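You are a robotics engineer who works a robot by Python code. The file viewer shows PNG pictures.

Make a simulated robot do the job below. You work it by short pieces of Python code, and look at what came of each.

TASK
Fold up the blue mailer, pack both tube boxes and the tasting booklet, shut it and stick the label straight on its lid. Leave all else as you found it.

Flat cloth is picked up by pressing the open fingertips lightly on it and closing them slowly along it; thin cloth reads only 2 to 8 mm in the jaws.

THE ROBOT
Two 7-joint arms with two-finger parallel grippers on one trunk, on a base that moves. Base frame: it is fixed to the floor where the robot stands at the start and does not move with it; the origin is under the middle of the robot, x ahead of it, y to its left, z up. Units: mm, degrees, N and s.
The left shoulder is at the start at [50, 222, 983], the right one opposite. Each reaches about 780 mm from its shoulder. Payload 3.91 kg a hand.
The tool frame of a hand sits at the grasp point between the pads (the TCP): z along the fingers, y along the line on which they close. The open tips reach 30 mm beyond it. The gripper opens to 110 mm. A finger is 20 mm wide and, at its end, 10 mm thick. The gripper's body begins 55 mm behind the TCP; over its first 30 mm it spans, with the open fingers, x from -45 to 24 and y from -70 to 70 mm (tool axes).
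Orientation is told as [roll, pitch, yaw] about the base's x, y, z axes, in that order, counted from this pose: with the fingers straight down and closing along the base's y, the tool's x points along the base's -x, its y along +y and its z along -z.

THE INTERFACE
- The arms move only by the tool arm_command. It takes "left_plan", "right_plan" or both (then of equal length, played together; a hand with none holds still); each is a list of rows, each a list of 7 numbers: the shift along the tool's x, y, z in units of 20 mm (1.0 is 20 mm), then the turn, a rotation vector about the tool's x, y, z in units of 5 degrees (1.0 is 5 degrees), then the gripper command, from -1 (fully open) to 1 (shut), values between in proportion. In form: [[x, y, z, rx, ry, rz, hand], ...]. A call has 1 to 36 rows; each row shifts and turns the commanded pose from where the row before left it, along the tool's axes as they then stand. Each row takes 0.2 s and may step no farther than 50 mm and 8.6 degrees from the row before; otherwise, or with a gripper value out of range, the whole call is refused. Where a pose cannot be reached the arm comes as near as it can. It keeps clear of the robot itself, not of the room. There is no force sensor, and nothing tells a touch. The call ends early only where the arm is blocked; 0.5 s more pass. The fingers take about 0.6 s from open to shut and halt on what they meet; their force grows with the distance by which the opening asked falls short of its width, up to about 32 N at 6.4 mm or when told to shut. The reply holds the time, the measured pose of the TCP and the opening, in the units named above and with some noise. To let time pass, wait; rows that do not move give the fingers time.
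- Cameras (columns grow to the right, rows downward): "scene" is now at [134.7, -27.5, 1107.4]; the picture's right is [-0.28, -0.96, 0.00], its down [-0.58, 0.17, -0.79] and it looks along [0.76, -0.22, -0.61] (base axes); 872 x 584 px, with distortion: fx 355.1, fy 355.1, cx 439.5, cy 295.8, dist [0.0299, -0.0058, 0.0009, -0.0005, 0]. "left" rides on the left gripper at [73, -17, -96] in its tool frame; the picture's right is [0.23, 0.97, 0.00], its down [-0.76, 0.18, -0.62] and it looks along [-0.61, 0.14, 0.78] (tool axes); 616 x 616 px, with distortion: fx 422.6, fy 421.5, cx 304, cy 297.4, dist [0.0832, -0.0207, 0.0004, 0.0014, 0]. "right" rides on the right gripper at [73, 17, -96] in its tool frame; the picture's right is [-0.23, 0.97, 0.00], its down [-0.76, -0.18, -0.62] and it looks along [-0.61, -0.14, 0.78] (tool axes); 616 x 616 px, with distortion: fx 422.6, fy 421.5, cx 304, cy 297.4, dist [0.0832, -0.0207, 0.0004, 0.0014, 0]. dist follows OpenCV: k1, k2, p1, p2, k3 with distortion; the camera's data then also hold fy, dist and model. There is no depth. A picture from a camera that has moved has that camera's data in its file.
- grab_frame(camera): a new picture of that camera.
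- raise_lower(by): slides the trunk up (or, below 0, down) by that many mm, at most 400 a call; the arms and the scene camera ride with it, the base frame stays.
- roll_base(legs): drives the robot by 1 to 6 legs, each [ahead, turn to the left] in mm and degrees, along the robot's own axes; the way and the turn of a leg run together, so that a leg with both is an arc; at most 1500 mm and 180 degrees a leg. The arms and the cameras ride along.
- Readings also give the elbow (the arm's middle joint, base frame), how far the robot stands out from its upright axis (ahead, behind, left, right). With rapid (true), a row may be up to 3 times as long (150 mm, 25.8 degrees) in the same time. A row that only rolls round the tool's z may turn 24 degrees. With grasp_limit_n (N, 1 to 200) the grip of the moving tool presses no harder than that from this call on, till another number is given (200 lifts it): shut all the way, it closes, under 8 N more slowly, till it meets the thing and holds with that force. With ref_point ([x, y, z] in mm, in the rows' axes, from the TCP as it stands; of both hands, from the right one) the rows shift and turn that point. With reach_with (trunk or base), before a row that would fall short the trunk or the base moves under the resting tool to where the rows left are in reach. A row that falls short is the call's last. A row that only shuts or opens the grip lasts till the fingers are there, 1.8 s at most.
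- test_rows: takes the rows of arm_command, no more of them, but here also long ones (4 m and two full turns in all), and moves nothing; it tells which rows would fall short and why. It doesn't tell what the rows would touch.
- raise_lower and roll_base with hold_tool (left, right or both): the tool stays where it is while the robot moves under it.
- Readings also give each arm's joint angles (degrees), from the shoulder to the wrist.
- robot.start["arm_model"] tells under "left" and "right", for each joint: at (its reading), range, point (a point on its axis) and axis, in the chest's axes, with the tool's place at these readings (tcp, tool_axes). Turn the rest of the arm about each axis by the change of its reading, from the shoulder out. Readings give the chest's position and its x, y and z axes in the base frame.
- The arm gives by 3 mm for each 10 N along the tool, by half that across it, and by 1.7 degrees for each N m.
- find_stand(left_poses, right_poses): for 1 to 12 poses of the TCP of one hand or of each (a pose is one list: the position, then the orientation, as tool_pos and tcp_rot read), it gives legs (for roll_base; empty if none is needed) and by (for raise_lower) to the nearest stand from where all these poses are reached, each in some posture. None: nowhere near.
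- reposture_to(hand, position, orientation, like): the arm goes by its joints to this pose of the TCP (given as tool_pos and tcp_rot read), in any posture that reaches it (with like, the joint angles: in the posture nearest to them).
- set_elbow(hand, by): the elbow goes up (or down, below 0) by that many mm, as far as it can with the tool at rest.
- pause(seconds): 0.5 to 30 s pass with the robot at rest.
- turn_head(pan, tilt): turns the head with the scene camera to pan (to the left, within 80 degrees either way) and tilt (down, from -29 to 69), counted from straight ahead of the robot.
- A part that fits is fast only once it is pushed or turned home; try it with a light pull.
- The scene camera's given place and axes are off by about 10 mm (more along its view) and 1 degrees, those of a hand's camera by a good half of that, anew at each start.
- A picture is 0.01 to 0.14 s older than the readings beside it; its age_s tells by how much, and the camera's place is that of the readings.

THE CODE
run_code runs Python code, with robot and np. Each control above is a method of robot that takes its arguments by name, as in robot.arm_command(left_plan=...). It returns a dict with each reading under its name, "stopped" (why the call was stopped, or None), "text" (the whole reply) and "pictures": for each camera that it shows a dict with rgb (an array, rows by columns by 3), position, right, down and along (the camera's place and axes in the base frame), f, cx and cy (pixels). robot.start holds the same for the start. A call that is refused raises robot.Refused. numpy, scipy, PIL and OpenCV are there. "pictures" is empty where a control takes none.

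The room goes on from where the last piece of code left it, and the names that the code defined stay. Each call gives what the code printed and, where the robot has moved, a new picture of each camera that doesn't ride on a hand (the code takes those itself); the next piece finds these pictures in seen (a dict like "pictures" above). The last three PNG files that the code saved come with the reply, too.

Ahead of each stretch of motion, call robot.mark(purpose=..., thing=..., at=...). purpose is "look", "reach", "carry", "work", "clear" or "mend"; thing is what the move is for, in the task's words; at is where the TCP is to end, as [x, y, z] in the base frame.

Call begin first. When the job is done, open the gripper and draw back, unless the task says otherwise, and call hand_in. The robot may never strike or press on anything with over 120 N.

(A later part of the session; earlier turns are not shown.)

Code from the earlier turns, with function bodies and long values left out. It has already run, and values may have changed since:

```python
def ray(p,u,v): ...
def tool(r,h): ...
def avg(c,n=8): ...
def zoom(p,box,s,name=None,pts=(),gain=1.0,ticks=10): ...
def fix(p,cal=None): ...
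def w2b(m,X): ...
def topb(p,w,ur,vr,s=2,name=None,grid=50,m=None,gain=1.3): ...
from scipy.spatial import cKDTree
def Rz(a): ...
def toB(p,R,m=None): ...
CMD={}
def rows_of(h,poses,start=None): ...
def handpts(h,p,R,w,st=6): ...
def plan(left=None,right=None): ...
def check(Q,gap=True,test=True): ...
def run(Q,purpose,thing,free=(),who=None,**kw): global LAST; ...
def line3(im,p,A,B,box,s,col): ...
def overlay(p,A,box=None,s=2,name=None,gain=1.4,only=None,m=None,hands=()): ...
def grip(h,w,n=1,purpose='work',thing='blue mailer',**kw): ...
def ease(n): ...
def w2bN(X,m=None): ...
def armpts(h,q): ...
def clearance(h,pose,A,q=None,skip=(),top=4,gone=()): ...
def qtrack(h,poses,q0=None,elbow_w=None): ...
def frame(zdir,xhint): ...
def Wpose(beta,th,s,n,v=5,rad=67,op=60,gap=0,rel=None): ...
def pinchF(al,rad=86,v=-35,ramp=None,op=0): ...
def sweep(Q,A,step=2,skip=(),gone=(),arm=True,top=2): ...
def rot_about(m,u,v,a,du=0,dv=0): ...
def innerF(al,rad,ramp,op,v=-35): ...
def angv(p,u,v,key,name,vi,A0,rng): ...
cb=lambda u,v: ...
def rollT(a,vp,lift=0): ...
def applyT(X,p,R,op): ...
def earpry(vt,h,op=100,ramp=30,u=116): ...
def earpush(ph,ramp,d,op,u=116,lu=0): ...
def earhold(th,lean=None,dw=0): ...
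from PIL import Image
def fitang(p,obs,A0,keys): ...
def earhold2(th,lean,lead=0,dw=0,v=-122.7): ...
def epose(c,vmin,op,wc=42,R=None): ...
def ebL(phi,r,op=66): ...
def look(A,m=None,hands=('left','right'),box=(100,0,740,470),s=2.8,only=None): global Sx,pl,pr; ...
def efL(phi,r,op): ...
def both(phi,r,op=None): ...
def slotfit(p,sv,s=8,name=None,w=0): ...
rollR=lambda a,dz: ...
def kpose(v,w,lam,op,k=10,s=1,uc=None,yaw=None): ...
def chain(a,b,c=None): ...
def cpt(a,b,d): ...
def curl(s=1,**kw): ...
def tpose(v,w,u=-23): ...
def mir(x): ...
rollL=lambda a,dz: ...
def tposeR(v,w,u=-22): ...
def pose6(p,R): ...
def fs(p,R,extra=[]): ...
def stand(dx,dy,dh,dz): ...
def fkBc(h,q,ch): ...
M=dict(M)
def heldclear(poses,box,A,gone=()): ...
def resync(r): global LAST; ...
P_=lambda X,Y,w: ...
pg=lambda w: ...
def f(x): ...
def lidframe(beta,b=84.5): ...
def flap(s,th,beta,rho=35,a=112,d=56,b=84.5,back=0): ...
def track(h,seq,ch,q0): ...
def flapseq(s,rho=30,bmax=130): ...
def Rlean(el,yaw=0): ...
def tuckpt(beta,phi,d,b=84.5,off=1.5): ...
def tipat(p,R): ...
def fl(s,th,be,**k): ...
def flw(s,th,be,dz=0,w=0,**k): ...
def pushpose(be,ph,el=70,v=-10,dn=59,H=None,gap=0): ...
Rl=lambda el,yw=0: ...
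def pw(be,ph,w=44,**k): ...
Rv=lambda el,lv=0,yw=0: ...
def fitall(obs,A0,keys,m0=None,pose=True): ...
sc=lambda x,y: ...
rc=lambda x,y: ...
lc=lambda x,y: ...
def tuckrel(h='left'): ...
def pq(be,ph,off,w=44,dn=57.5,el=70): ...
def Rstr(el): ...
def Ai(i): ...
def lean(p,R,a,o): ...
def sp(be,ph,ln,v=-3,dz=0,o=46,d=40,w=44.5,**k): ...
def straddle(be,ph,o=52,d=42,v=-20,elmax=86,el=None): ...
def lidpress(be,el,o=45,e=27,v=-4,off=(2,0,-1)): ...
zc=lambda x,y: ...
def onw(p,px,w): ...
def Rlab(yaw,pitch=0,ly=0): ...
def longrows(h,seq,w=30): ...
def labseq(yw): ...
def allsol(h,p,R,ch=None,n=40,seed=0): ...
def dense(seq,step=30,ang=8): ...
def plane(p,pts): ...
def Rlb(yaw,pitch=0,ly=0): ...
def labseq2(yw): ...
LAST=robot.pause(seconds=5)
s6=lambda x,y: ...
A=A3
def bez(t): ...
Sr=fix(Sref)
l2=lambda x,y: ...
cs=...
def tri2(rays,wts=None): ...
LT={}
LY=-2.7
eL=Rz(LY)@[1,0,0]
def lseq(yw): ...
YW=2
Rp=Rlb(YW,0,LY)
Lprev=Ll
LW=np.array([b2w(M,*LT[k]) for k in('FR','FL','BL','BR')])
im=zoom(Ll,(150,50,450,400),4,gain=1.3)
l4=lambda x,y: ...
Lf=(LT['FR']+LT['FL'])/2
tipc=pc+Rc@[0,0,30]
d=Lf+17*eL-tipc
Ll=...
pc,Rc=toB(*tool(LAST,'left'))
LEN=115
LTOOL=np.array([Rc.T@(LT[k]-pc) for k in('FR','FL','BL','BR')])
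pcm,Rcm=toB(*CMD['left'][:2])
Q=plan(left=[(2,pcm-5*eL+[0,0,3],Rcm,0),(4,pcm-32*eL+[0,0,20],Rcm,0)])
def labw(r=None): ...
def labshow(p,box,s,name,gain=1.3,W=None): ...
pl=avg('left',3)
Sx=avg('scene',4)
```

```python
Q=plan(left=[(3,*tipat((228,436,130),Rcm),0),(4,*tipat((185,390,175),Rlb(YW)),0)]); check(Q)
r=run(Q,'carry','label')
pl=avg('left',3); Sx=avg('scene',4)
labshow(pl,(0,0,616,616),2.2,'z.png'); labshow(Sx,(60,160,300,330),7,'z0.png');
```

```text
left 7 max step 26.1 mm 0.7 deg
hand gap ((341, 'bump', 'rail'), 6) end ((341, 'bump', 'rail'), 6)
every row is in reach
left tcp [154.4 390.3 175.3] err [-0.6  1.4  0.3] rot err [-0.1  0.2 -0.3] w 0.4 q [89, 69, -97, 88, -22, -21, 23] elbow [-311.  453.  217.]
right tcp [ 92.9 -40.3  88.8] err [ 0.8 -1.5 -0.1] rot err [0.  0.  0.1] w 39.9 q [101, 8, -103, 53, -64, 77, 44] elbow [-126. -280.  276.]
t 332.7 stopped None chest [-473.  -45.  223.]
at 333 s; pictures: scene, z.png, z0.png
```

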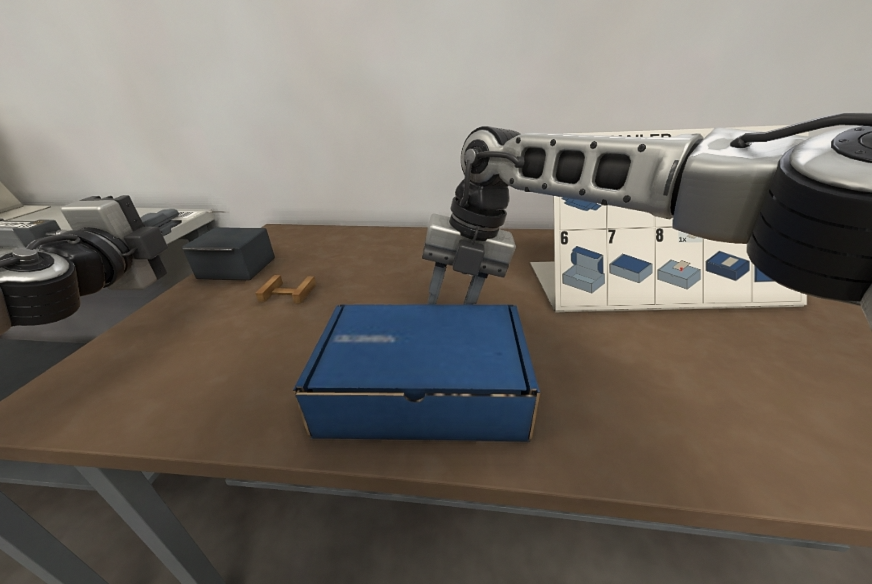

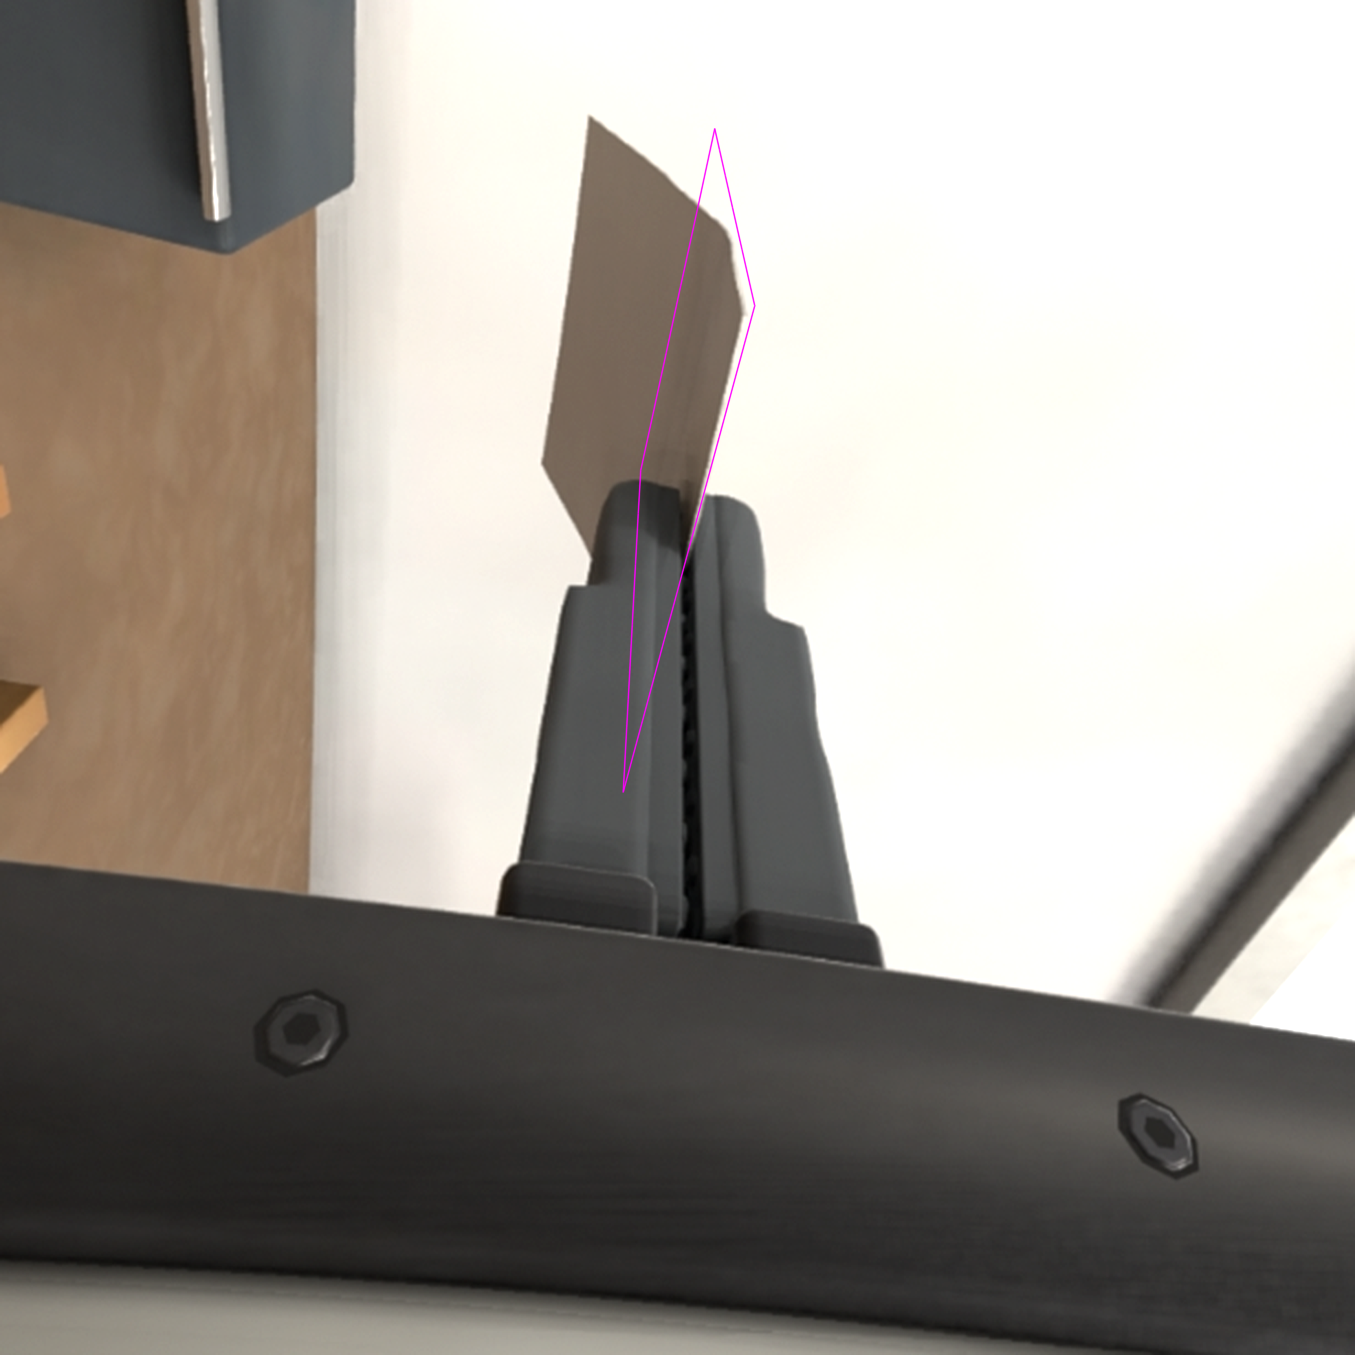

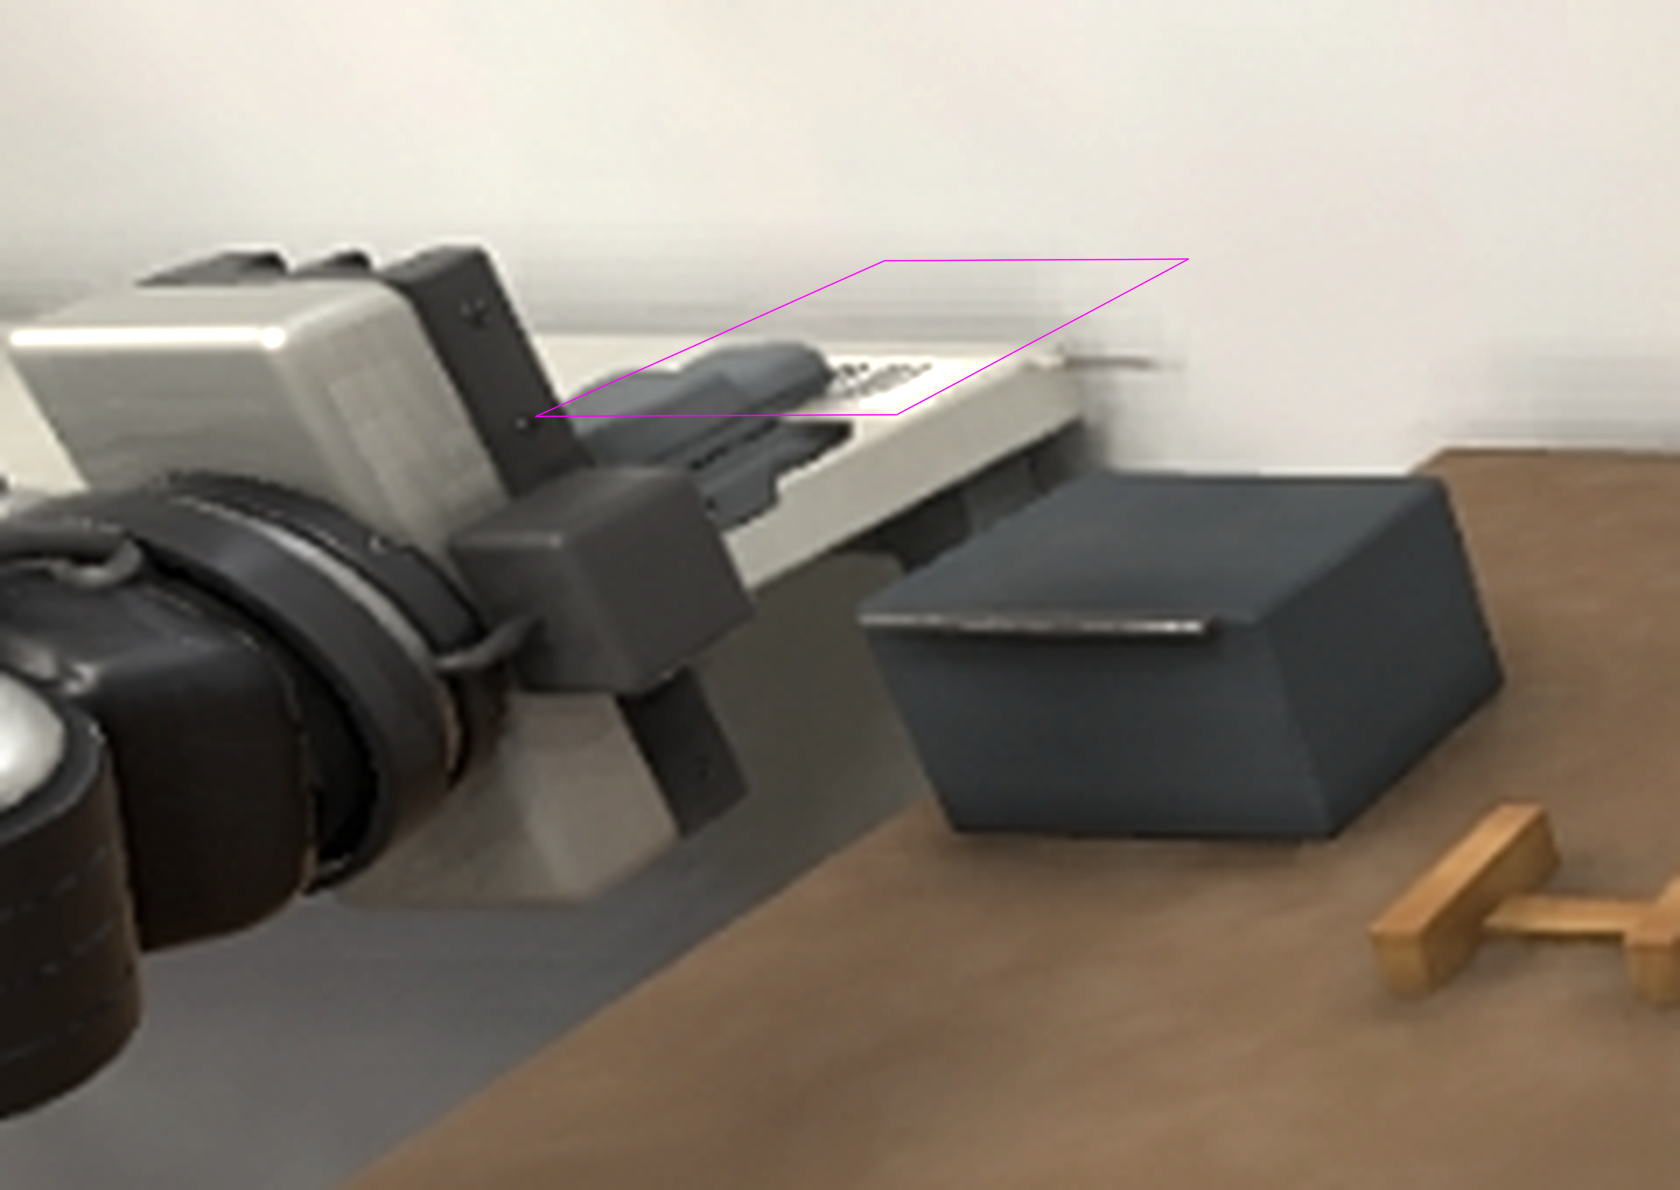

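```python
Ll=fix(pl); pc,Rc=toB(*tool(LAST,'left'))
# far corners in the tool frame, from the left camera and the known lateral offsets
for px,xl in((l2(590,116),37.5),(l2(542,463),-39.7)):
    o,d=ray(Ll,*px); t,R=tool(LAST,'left'); o=R.T@(o-t); d=R.T@d; print((o+d*(xl-o[0])/d[0]).round(1))
WL=[(5,*tipat((100,225,158),Rlb(YW)),0),(5,*tipat((8,70,135),Rlb(YW,1)),0),(4,*tipat((-34,-2.2,123),Rlb(YW,2)),0)]
WR=[(2,*tipat((102,-37,72),Rv(90,-15)),40),(4,*tipat((98,-25,135),Rv(90,-8)),36),(4,*tipat((60,0,152),Rv(90,0)),36)]
Q=plan(left=WL,right=WR); check(Q); sweep(Q,A,step=1)
for i in range(len(Q['left'])):
    pw_,Rw_,_=Q['left'][i]; pts=np.array([[x,y,z] for x in(-40,0,40) for y,z in((0,15),(0,45),(-12,85),(-30,122))])@Rw_.T+pw_
    hp=np.vstack(list(handpts('right',*Q['right'][i]).values())); print(i,round(cKDTree(hp).query(pts)[0].min()),round(w2bN(pts)[:,2].min()),end=' | ')
```

```text
[ 37.5 -24.6 110.4]
[-39.7 -25.1 119.9]
left 14 max step 49.2 mm 0.3 deg
right 14 max step 19.6 mm 2.0 deg
hand gap ((53, 'tip+1', 'tip-1'), 9) end ((86, 'tip+1', 'tip+1'), 13)
every row is in reach
left [(6, 'rail', 'f', 9), (9, 'rail', 'iL', 8), (9, 'rail', 'tuck', 9), (10, 'body', 'f', 8), (10, 'body', 'iL', 8), (10, 'rail', 'lid', 9), (13, 'rail', 'sL', 7), (18, 'body', 'sL', 6)] q_end [  69.   19.  -96.  132.  -23. -114.   -3.]
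right [(9, 'tip+1', 'lid', 0), (9, 'tip-1', 'lid', 0), (10, 'fin+1', 'b', 0), (10, 'fin+1', 'lid', 0), (14, 'tip+1', 'b', 2), (15, 'tip-1', 'b', 1)] q_end [ 112.   -8. -104.   39.  -63.   97.   47.]
0 344 144 | 1 315 141 | 2 269 137 | 3 223 132 | 4 185 128 | 5 149 123 | 6 110 118 | 7 69 113 | 8 37 108 | 9 30 103 | 10 36 99 | 11 41 95 | 12 48 91 | 13 53 90 |
at 333 s; pictures: scene
```

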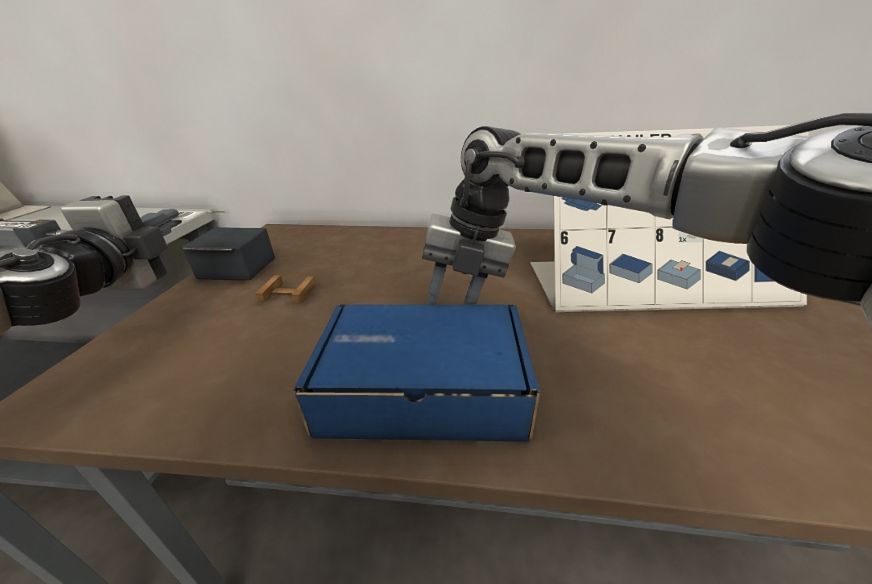

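```python
WL=[(6,*tipat((80,225,168),Rlb(YW)),0),(6,*tipat((-18,70,148),Rlb(YW,1)),0),(5,*tipat((-34,-2.2,124),Rlb(YW,2)),0)]
Q=plan(left=WL,right=[(2,None,None,40)]+WR); check(Q); sweep(Q,A,step=1)
cl=min(clearance('left',q,A,top=1)[0][0] for q in Q['left']); print(cl)
if cl>=15 and 'every row' in robot.test_rows(**{h+'_plan':rows_of(h,Q[h]) for h in Q})['text']:
    r=run(Q,'carry','label')
    pl=avg('left',3); pr=avg('right',3); Sx=avg('scene',4)
    kw=dict(only=['lid','f'])
    Image.fromarray(np.hstack([overlay(pl,A,(0,0,616,616),1.5,None,**kw),overlay(pr,A,(0,0,616,616),1.5,None,**kw)])).save('o.png'); overlay(Sx,A,(260,240,560,450),6,'o2.png',**kw)
```

```text
left 17 max step 42.7 mm 0.2 deg
right 17 max step 19.6 mm 2.0 deg
hand gap ((74, 'tip+1', 'tip-1'), 12) end ((85, 'tip+1', 'tip+1'), 16)
every row is in reach
left [(24, 'rail', 'f', 10), (25, 'rail', 'sL', 9), (26, 'rail', 'iL', 9), (26, 'rail', 'mL', 9), (28, 'rail', 'efL', 10), (29, 'body', 'iL', 8), (29, 'body', 'sL', 8), (34, 'fin-1', 'f', 16)] q_end [  69.   19.  -96.  132.  -23. -114.   -4.]
right [(4, 'fin+1', 'lid', 0), (4, 'tip+1', 'lid', 0), (4, 'tip-1', 'lid', 0), (5, 'fin+1', 'b', 0), (14, 'tip+1', 'b', 4), (15, 'tip-1', 'b', 3)] q_end [ 112.   -8. -104.   39.  -63.   97.   47.]
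24
left tcp [-63.4  -5.5 123.7] err [ 0.6 -2.3 -1.3] rot err [ 0.2 -0.2  0.1] w 0.4 q [73, 19, -99, 132, -20, -115, 0] elbow [-158.  263.  133.]
right tcp [ 60.9  -0.4 182.6] err [ 0.9 -0.4  0.6] rot err [-0.1 -0.   0.1] w 35.6 q [112, -8, -105, 38, -62, 97, 47] elbow [-146. -197.  330.]
t 336.5 stopped None chest [-473.  -45.  223.]
at 336 s; pictures: scene, o.png, o2.png
```

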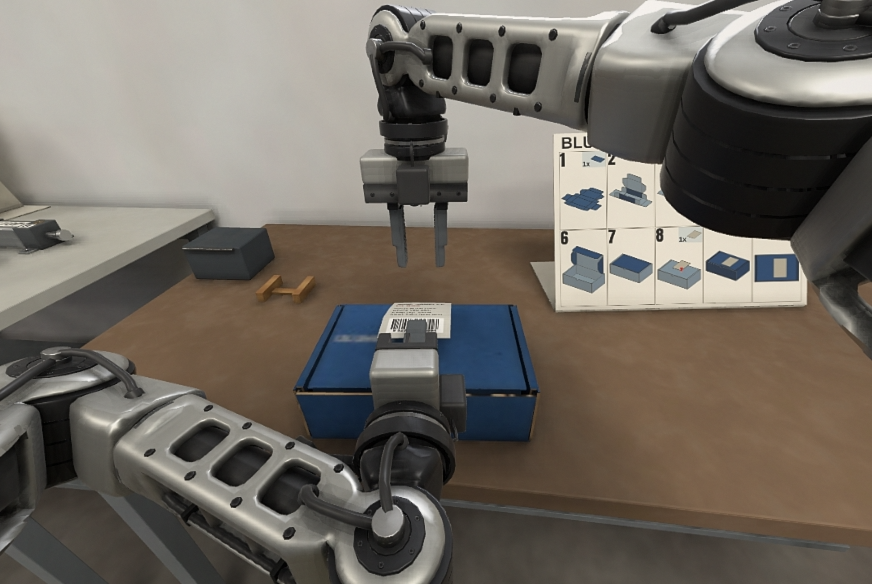

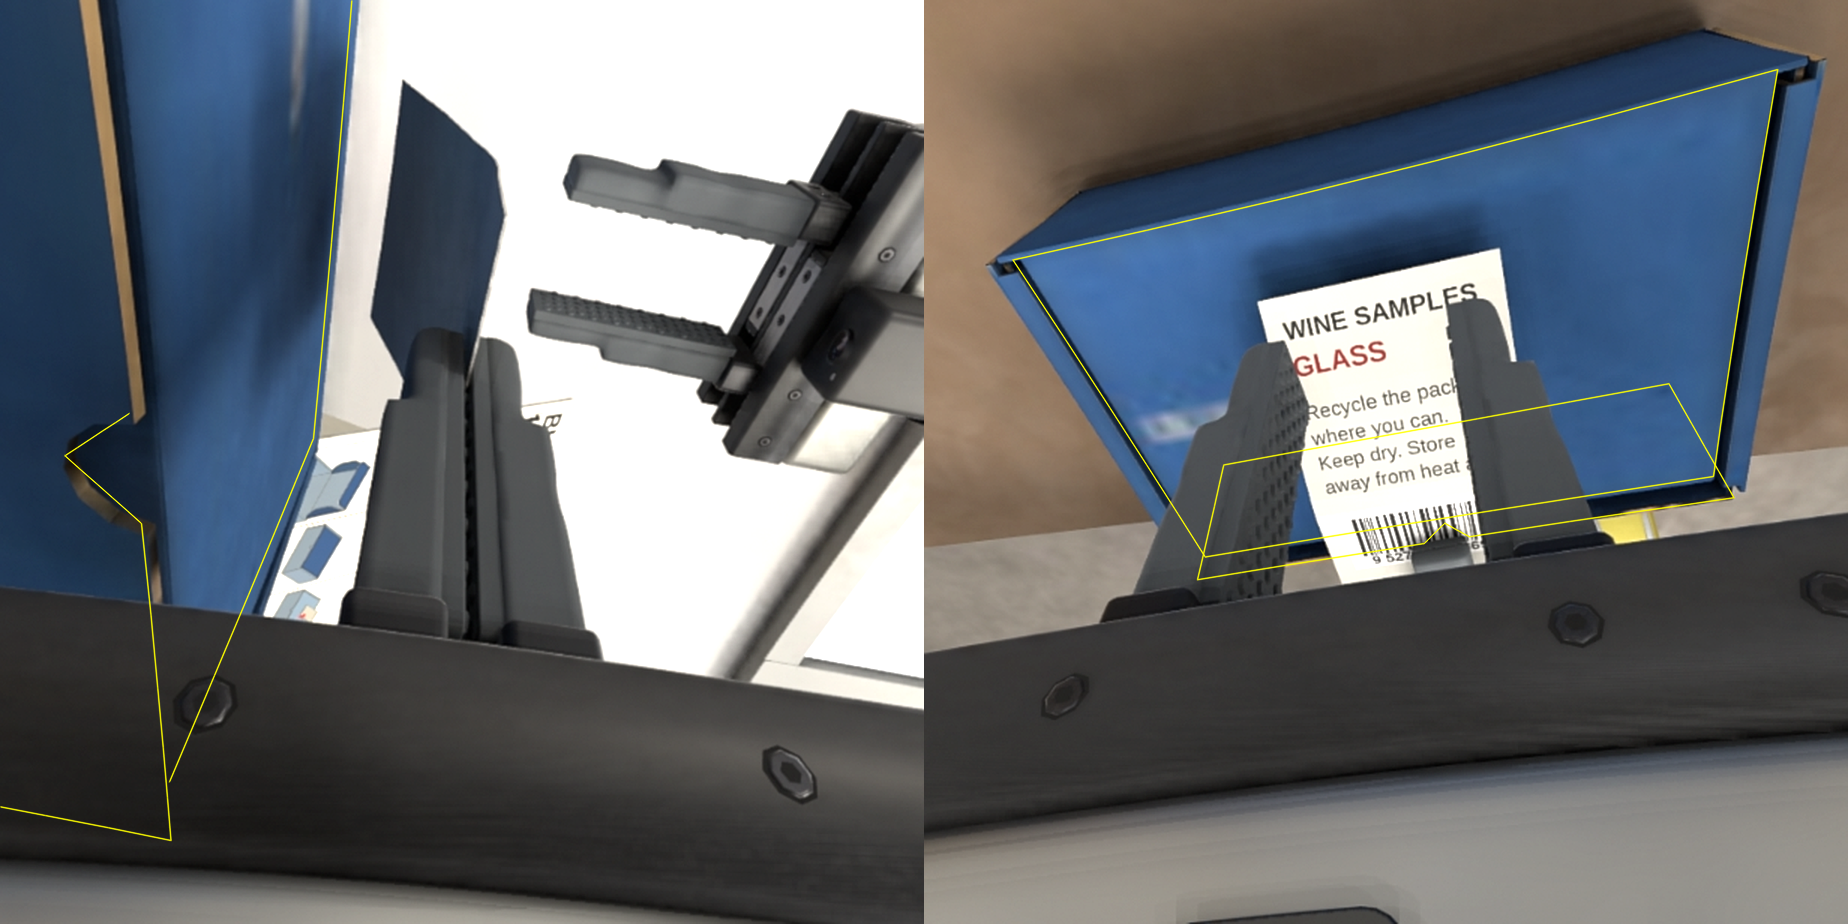

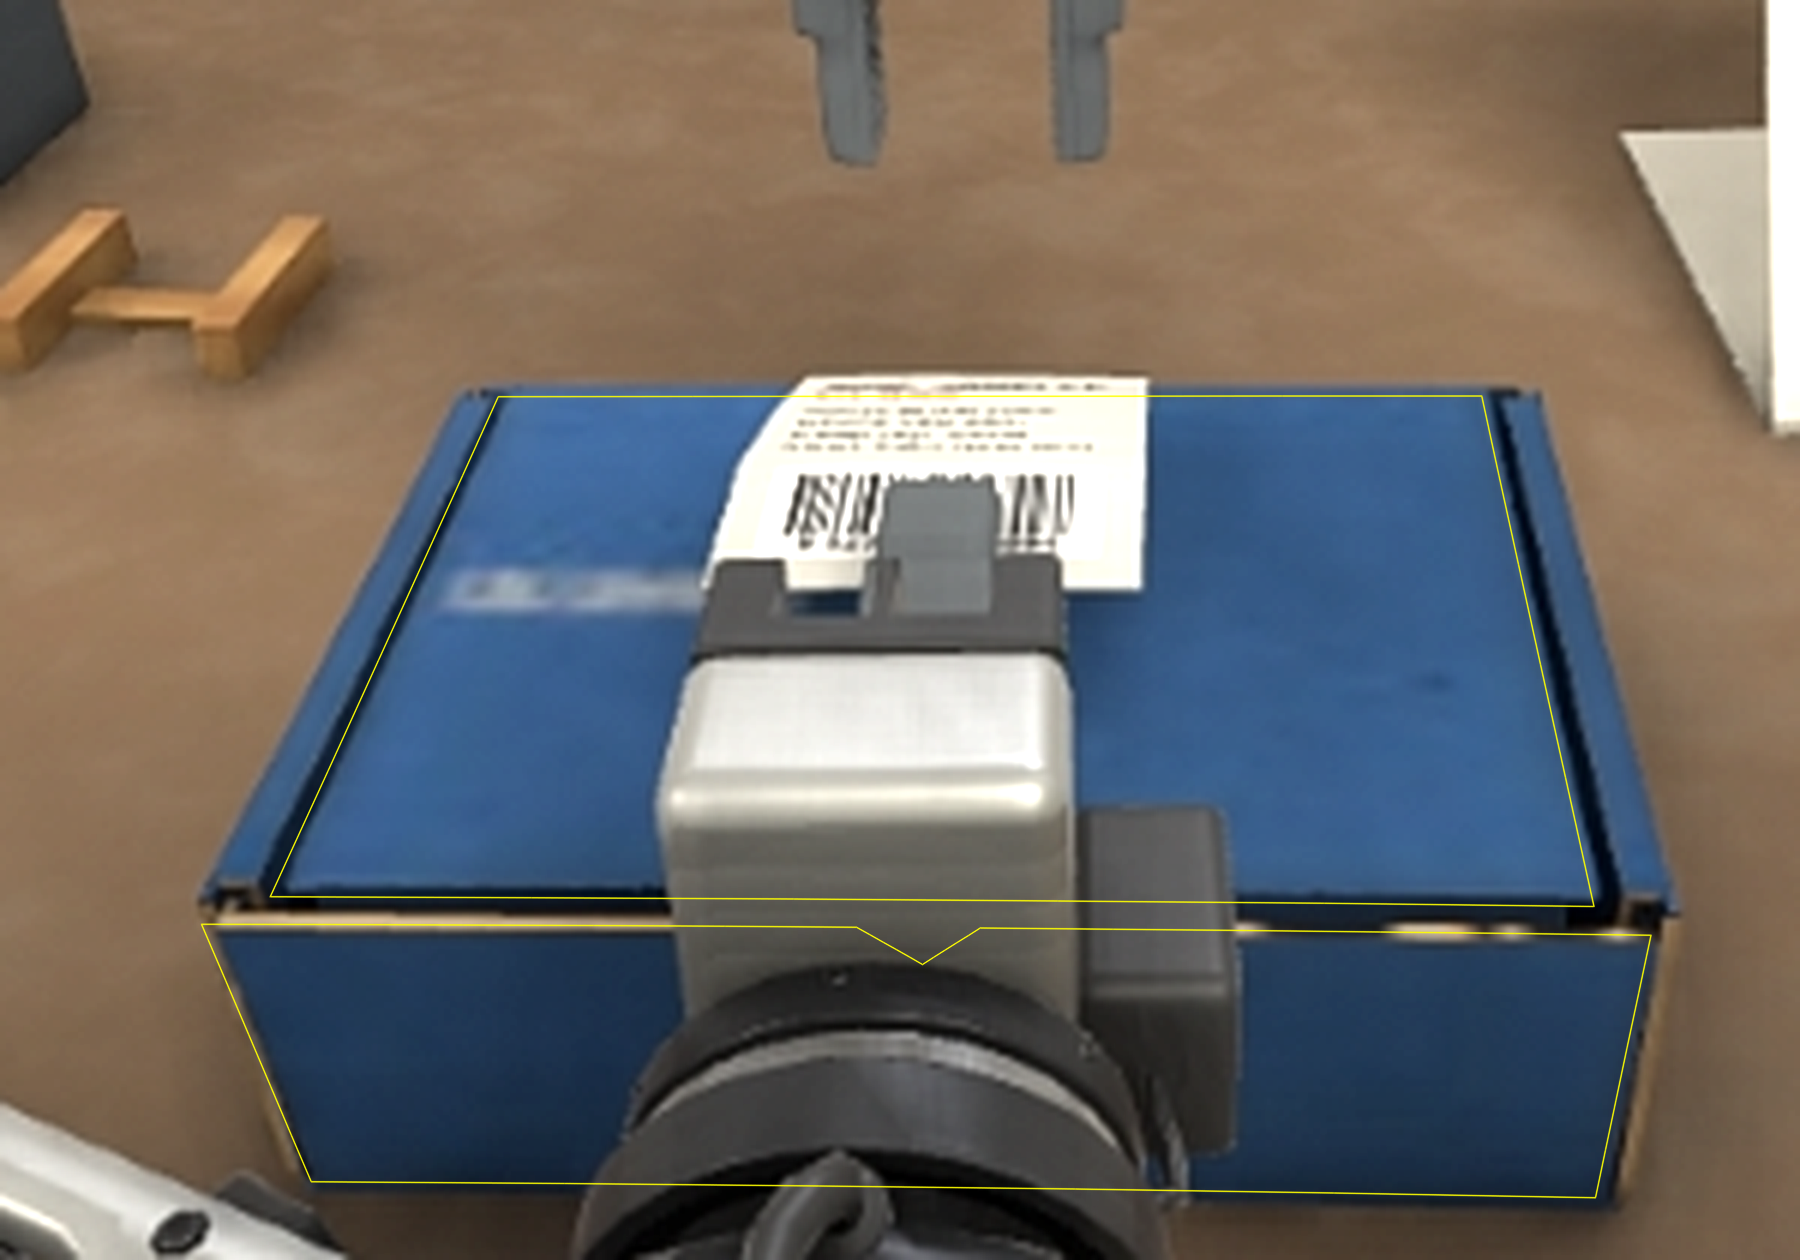

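```python
S=fix(Sx); Ll=fix(pl); Rr2=fix(pr)
def edgefit(q,p0,p1,n=25,half=5):
    "subpixel line through the strongest step between two pixel points"
    from scipy.ndimage import map_coordinates
    g=q['rgb'].astype(float).sum(2); p0=np.array(p0); p1=np.array(p1); d=(p1-p0)/np.linalg.norm(p1-p0); nr=np.array([-d[1],d[0]]); out=[]
    for t in np.linspace(.06,.94,n):
        c_=p0+(p1-p0)*t; ss=np.arange(-half,half+.01,.25); v=map_coordinates(g,[c_[1]+ss*nr[1],c_[0]+ss*nr[0]],order=1); gr=np.abs(np.gradient(v)); k=gr.argmax(); w=gr*(np.abs(ss-ss[k])<1.6)
        out.append(c_+nr*(w@ss/w.sum()))
    return np.array(out)
def linew(q,pts,w):
    P_=np.array([onw(q,p,w) for p in pts]); c_=P_.mean(0); d=np.linalg.svd(P_-c_)[2][0]; return c_,d,np.abs(np.cross(P_-c_,d)).max()
C={}
for k,(a,b,c_) in dict(BL=(rc(1257,301),lc(403,80),s6(806,377)),BR=(rc(1500,248),lc(371,317),s6(1150,378))).items():
    x,res=tri2([ray(Rr2,*a),ray(Ll,*b),ray(S,*c_)],[4,3,1]); C[k]=w2b(M,x); print(k,C[k].round(1),res)
wf=(C['BL'][2]+C['BR'][2])/2
c_,d,e=linew(Rr2,edgefit(Rr2,rc(1257,301),rc(1500,248)),wf); print('far edge',c_.round(1),round(np.degrees(np.arctan(-d[0]/d[1])),2),e)
print('R only',onw(Rr2,rc(1257,301),wf).round(1),onw(Rr2,rc(1500,248),wf).round(1))
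print('lid R',[onw(Rr2,rc(*p),w).round(1) for p,w in(((1015,262),78.5),((1778,70),78.5),((1712,479),75.5))])
print('lid S',[onw(S,s6(*p),w).round(1) for p,w in(((503,390),78.5),((1490,392),78.5),((280,884),75.5),((1600,896),75.5))])
Lw=w2bN(labw()); print('model near',Lw[:2].round(1),'S near',onw(S,s6(1142,592),Lw[0,2]).round(1),onw(S,s6(698,590),Lw[1,2]).round(1),'S far',onw(S,s6(1150,378),wf).round(1),onw(S,s6(806,377),wf).round(1))
topb(Rr2,78.5,(-90,100),(-140,140),6,'z.png');
```

```text
BL [56.1 37.3 96.7] [0.4, 0.6, 0.3]
BR [ 55.7 -37.7  96.6] [0.5, 0.4, 0.9]
far edge [55.9 -0.6 96.6] -0.06 0.0901326704869092
R only [56.2 37.8 96.6] [ 55.8 -37.3  96.6]
lid R [array([ 77.8, 114.3,  78.5]), array([  78.4, -114.9,   78.5]), array([ -73.6, -113.8,   75.5])]
lid S [array([ 78.8, 114.3,  78.5]), array([  77.5, -117.2,   78.5]), array([-74.3, 113.4,  75.5]), array([ -74.9, -116.3,   75.5])]
model near [[-50.8 -40.8 122.6]
 [-51.5  36.4 123.1]] S near [-51.5 -37.9 122.6] [-51.9  38.4 123.1] S far [ 55.7 -38.7  96.6] [56.2 37.6 96.6]
at 336 s; pictures: z.png
```

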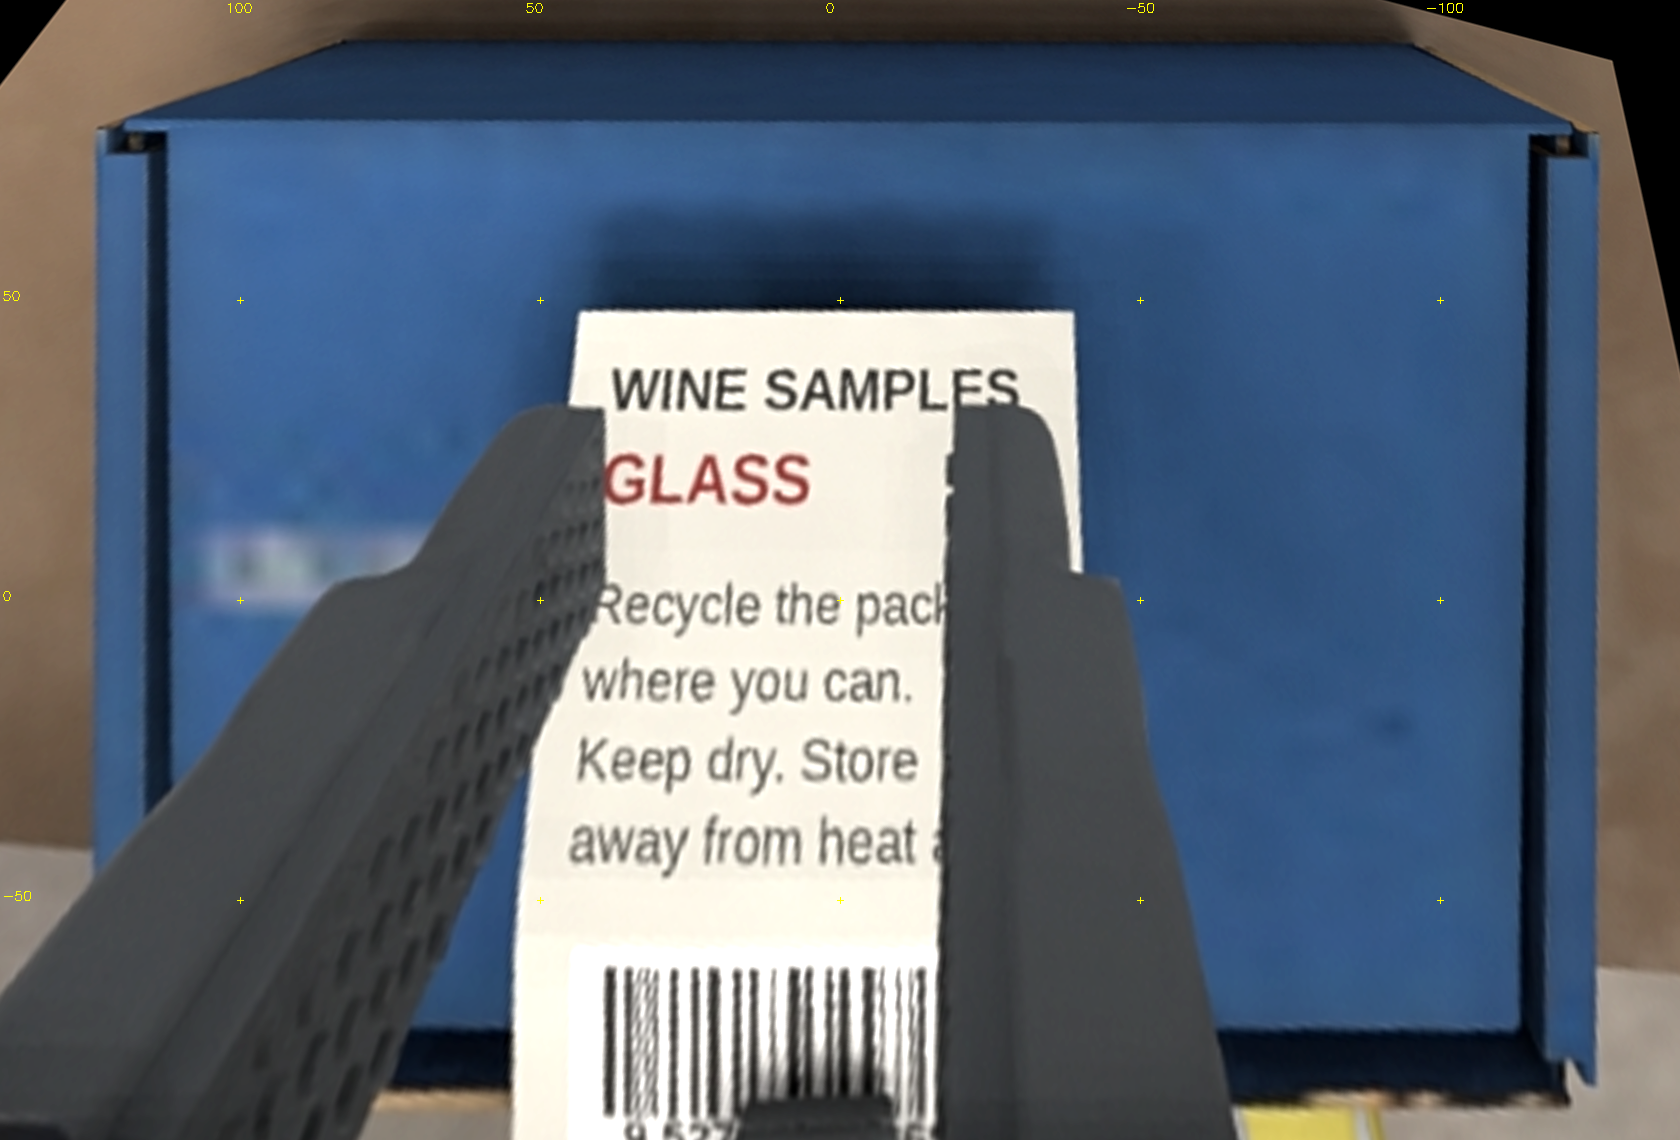

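```python
WL=[(4,*tipat((-32,-2.6,106),Rlb(YW,2)),0),(4,*tipat((-35.2,-2.6,94),Rlb(YW,9)),0)]
WR=[(8,*tipat((46,-1,104),Rv(90,0)),36)]
Q=plan(left=WL,right=WR); check(Q); sweep(Q,A,step=1)
if 'every row' in robot.test_rows(**{h+'_plan':rows_of(h,Q[h]) for h in Q})['text']:
    r=run(Q,'carry','label')
    pl=avg('left',3); pr=avg('right',3); Sx=avg('scene',4)
    Image.fromarray(np.hstack([zoom(fix(pl),(0,0,616,616),1.5,gain=1.3),zoom(fix(pr),(0,0,616,616),1.5,gain=1.3)])).save('o.png'); zoom(fix(Sx),(260,240,560,450),6,'o2.png',gain=1.3)
    topb(fix(pr),78.5,(-90,100),(-140,140),6,'z.png');
```

```text
left 8 max step 6.0 mm 1.8 deg
right 8 max step 9.2 mm 0.0 deg
hand gap ((70, 'tip+1', 'tip+1'), 6) end ((70, 'tip+1', 'tip+1'), 7)
every row is in reach
left [(9, 'fin-1', 'f', 7), (10, 'fin-1', 'lid', 7), (10, 'tip-1', 'lid', 7), (11, 'fin-1', 'tuck', 7), (34, 'rail', 'f', 0)] q_end [  67.   19.  -94.  132.  -17. -113.   -3.]
right [(28, 'tip+1', 'lid', 7), (28, 'tip-1', 'lid', 7), (34, 'tip+1', 'b', 7), (34, 'tip-1', 'b', 7)] q_end [ 110.   -3. -106.   53.  -64.   89.   54.]
left tcp [-65.8  -4.7  98.1] err [-1.  -1.1 -0.6] rot err [ 0.1  0.  -0.1] w 0.4 q [58, 19, -87, 132, -24, -110, -12] elbow [-188.  268.   68.]
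right tcp [ 46.3  -0.7 132.6] err [ 0.3  0.3 -1.4] rot err [-0.1 -0.   0. ] w 35.6 q [110, -3, -106, 53, -64, 90, 54] elbow [-138. -222.  317.]
t 338.5 stopped None chest [-472.  -44.  220.]
at 338 s; pictures: scene, o.png, o2.png, z.png
```

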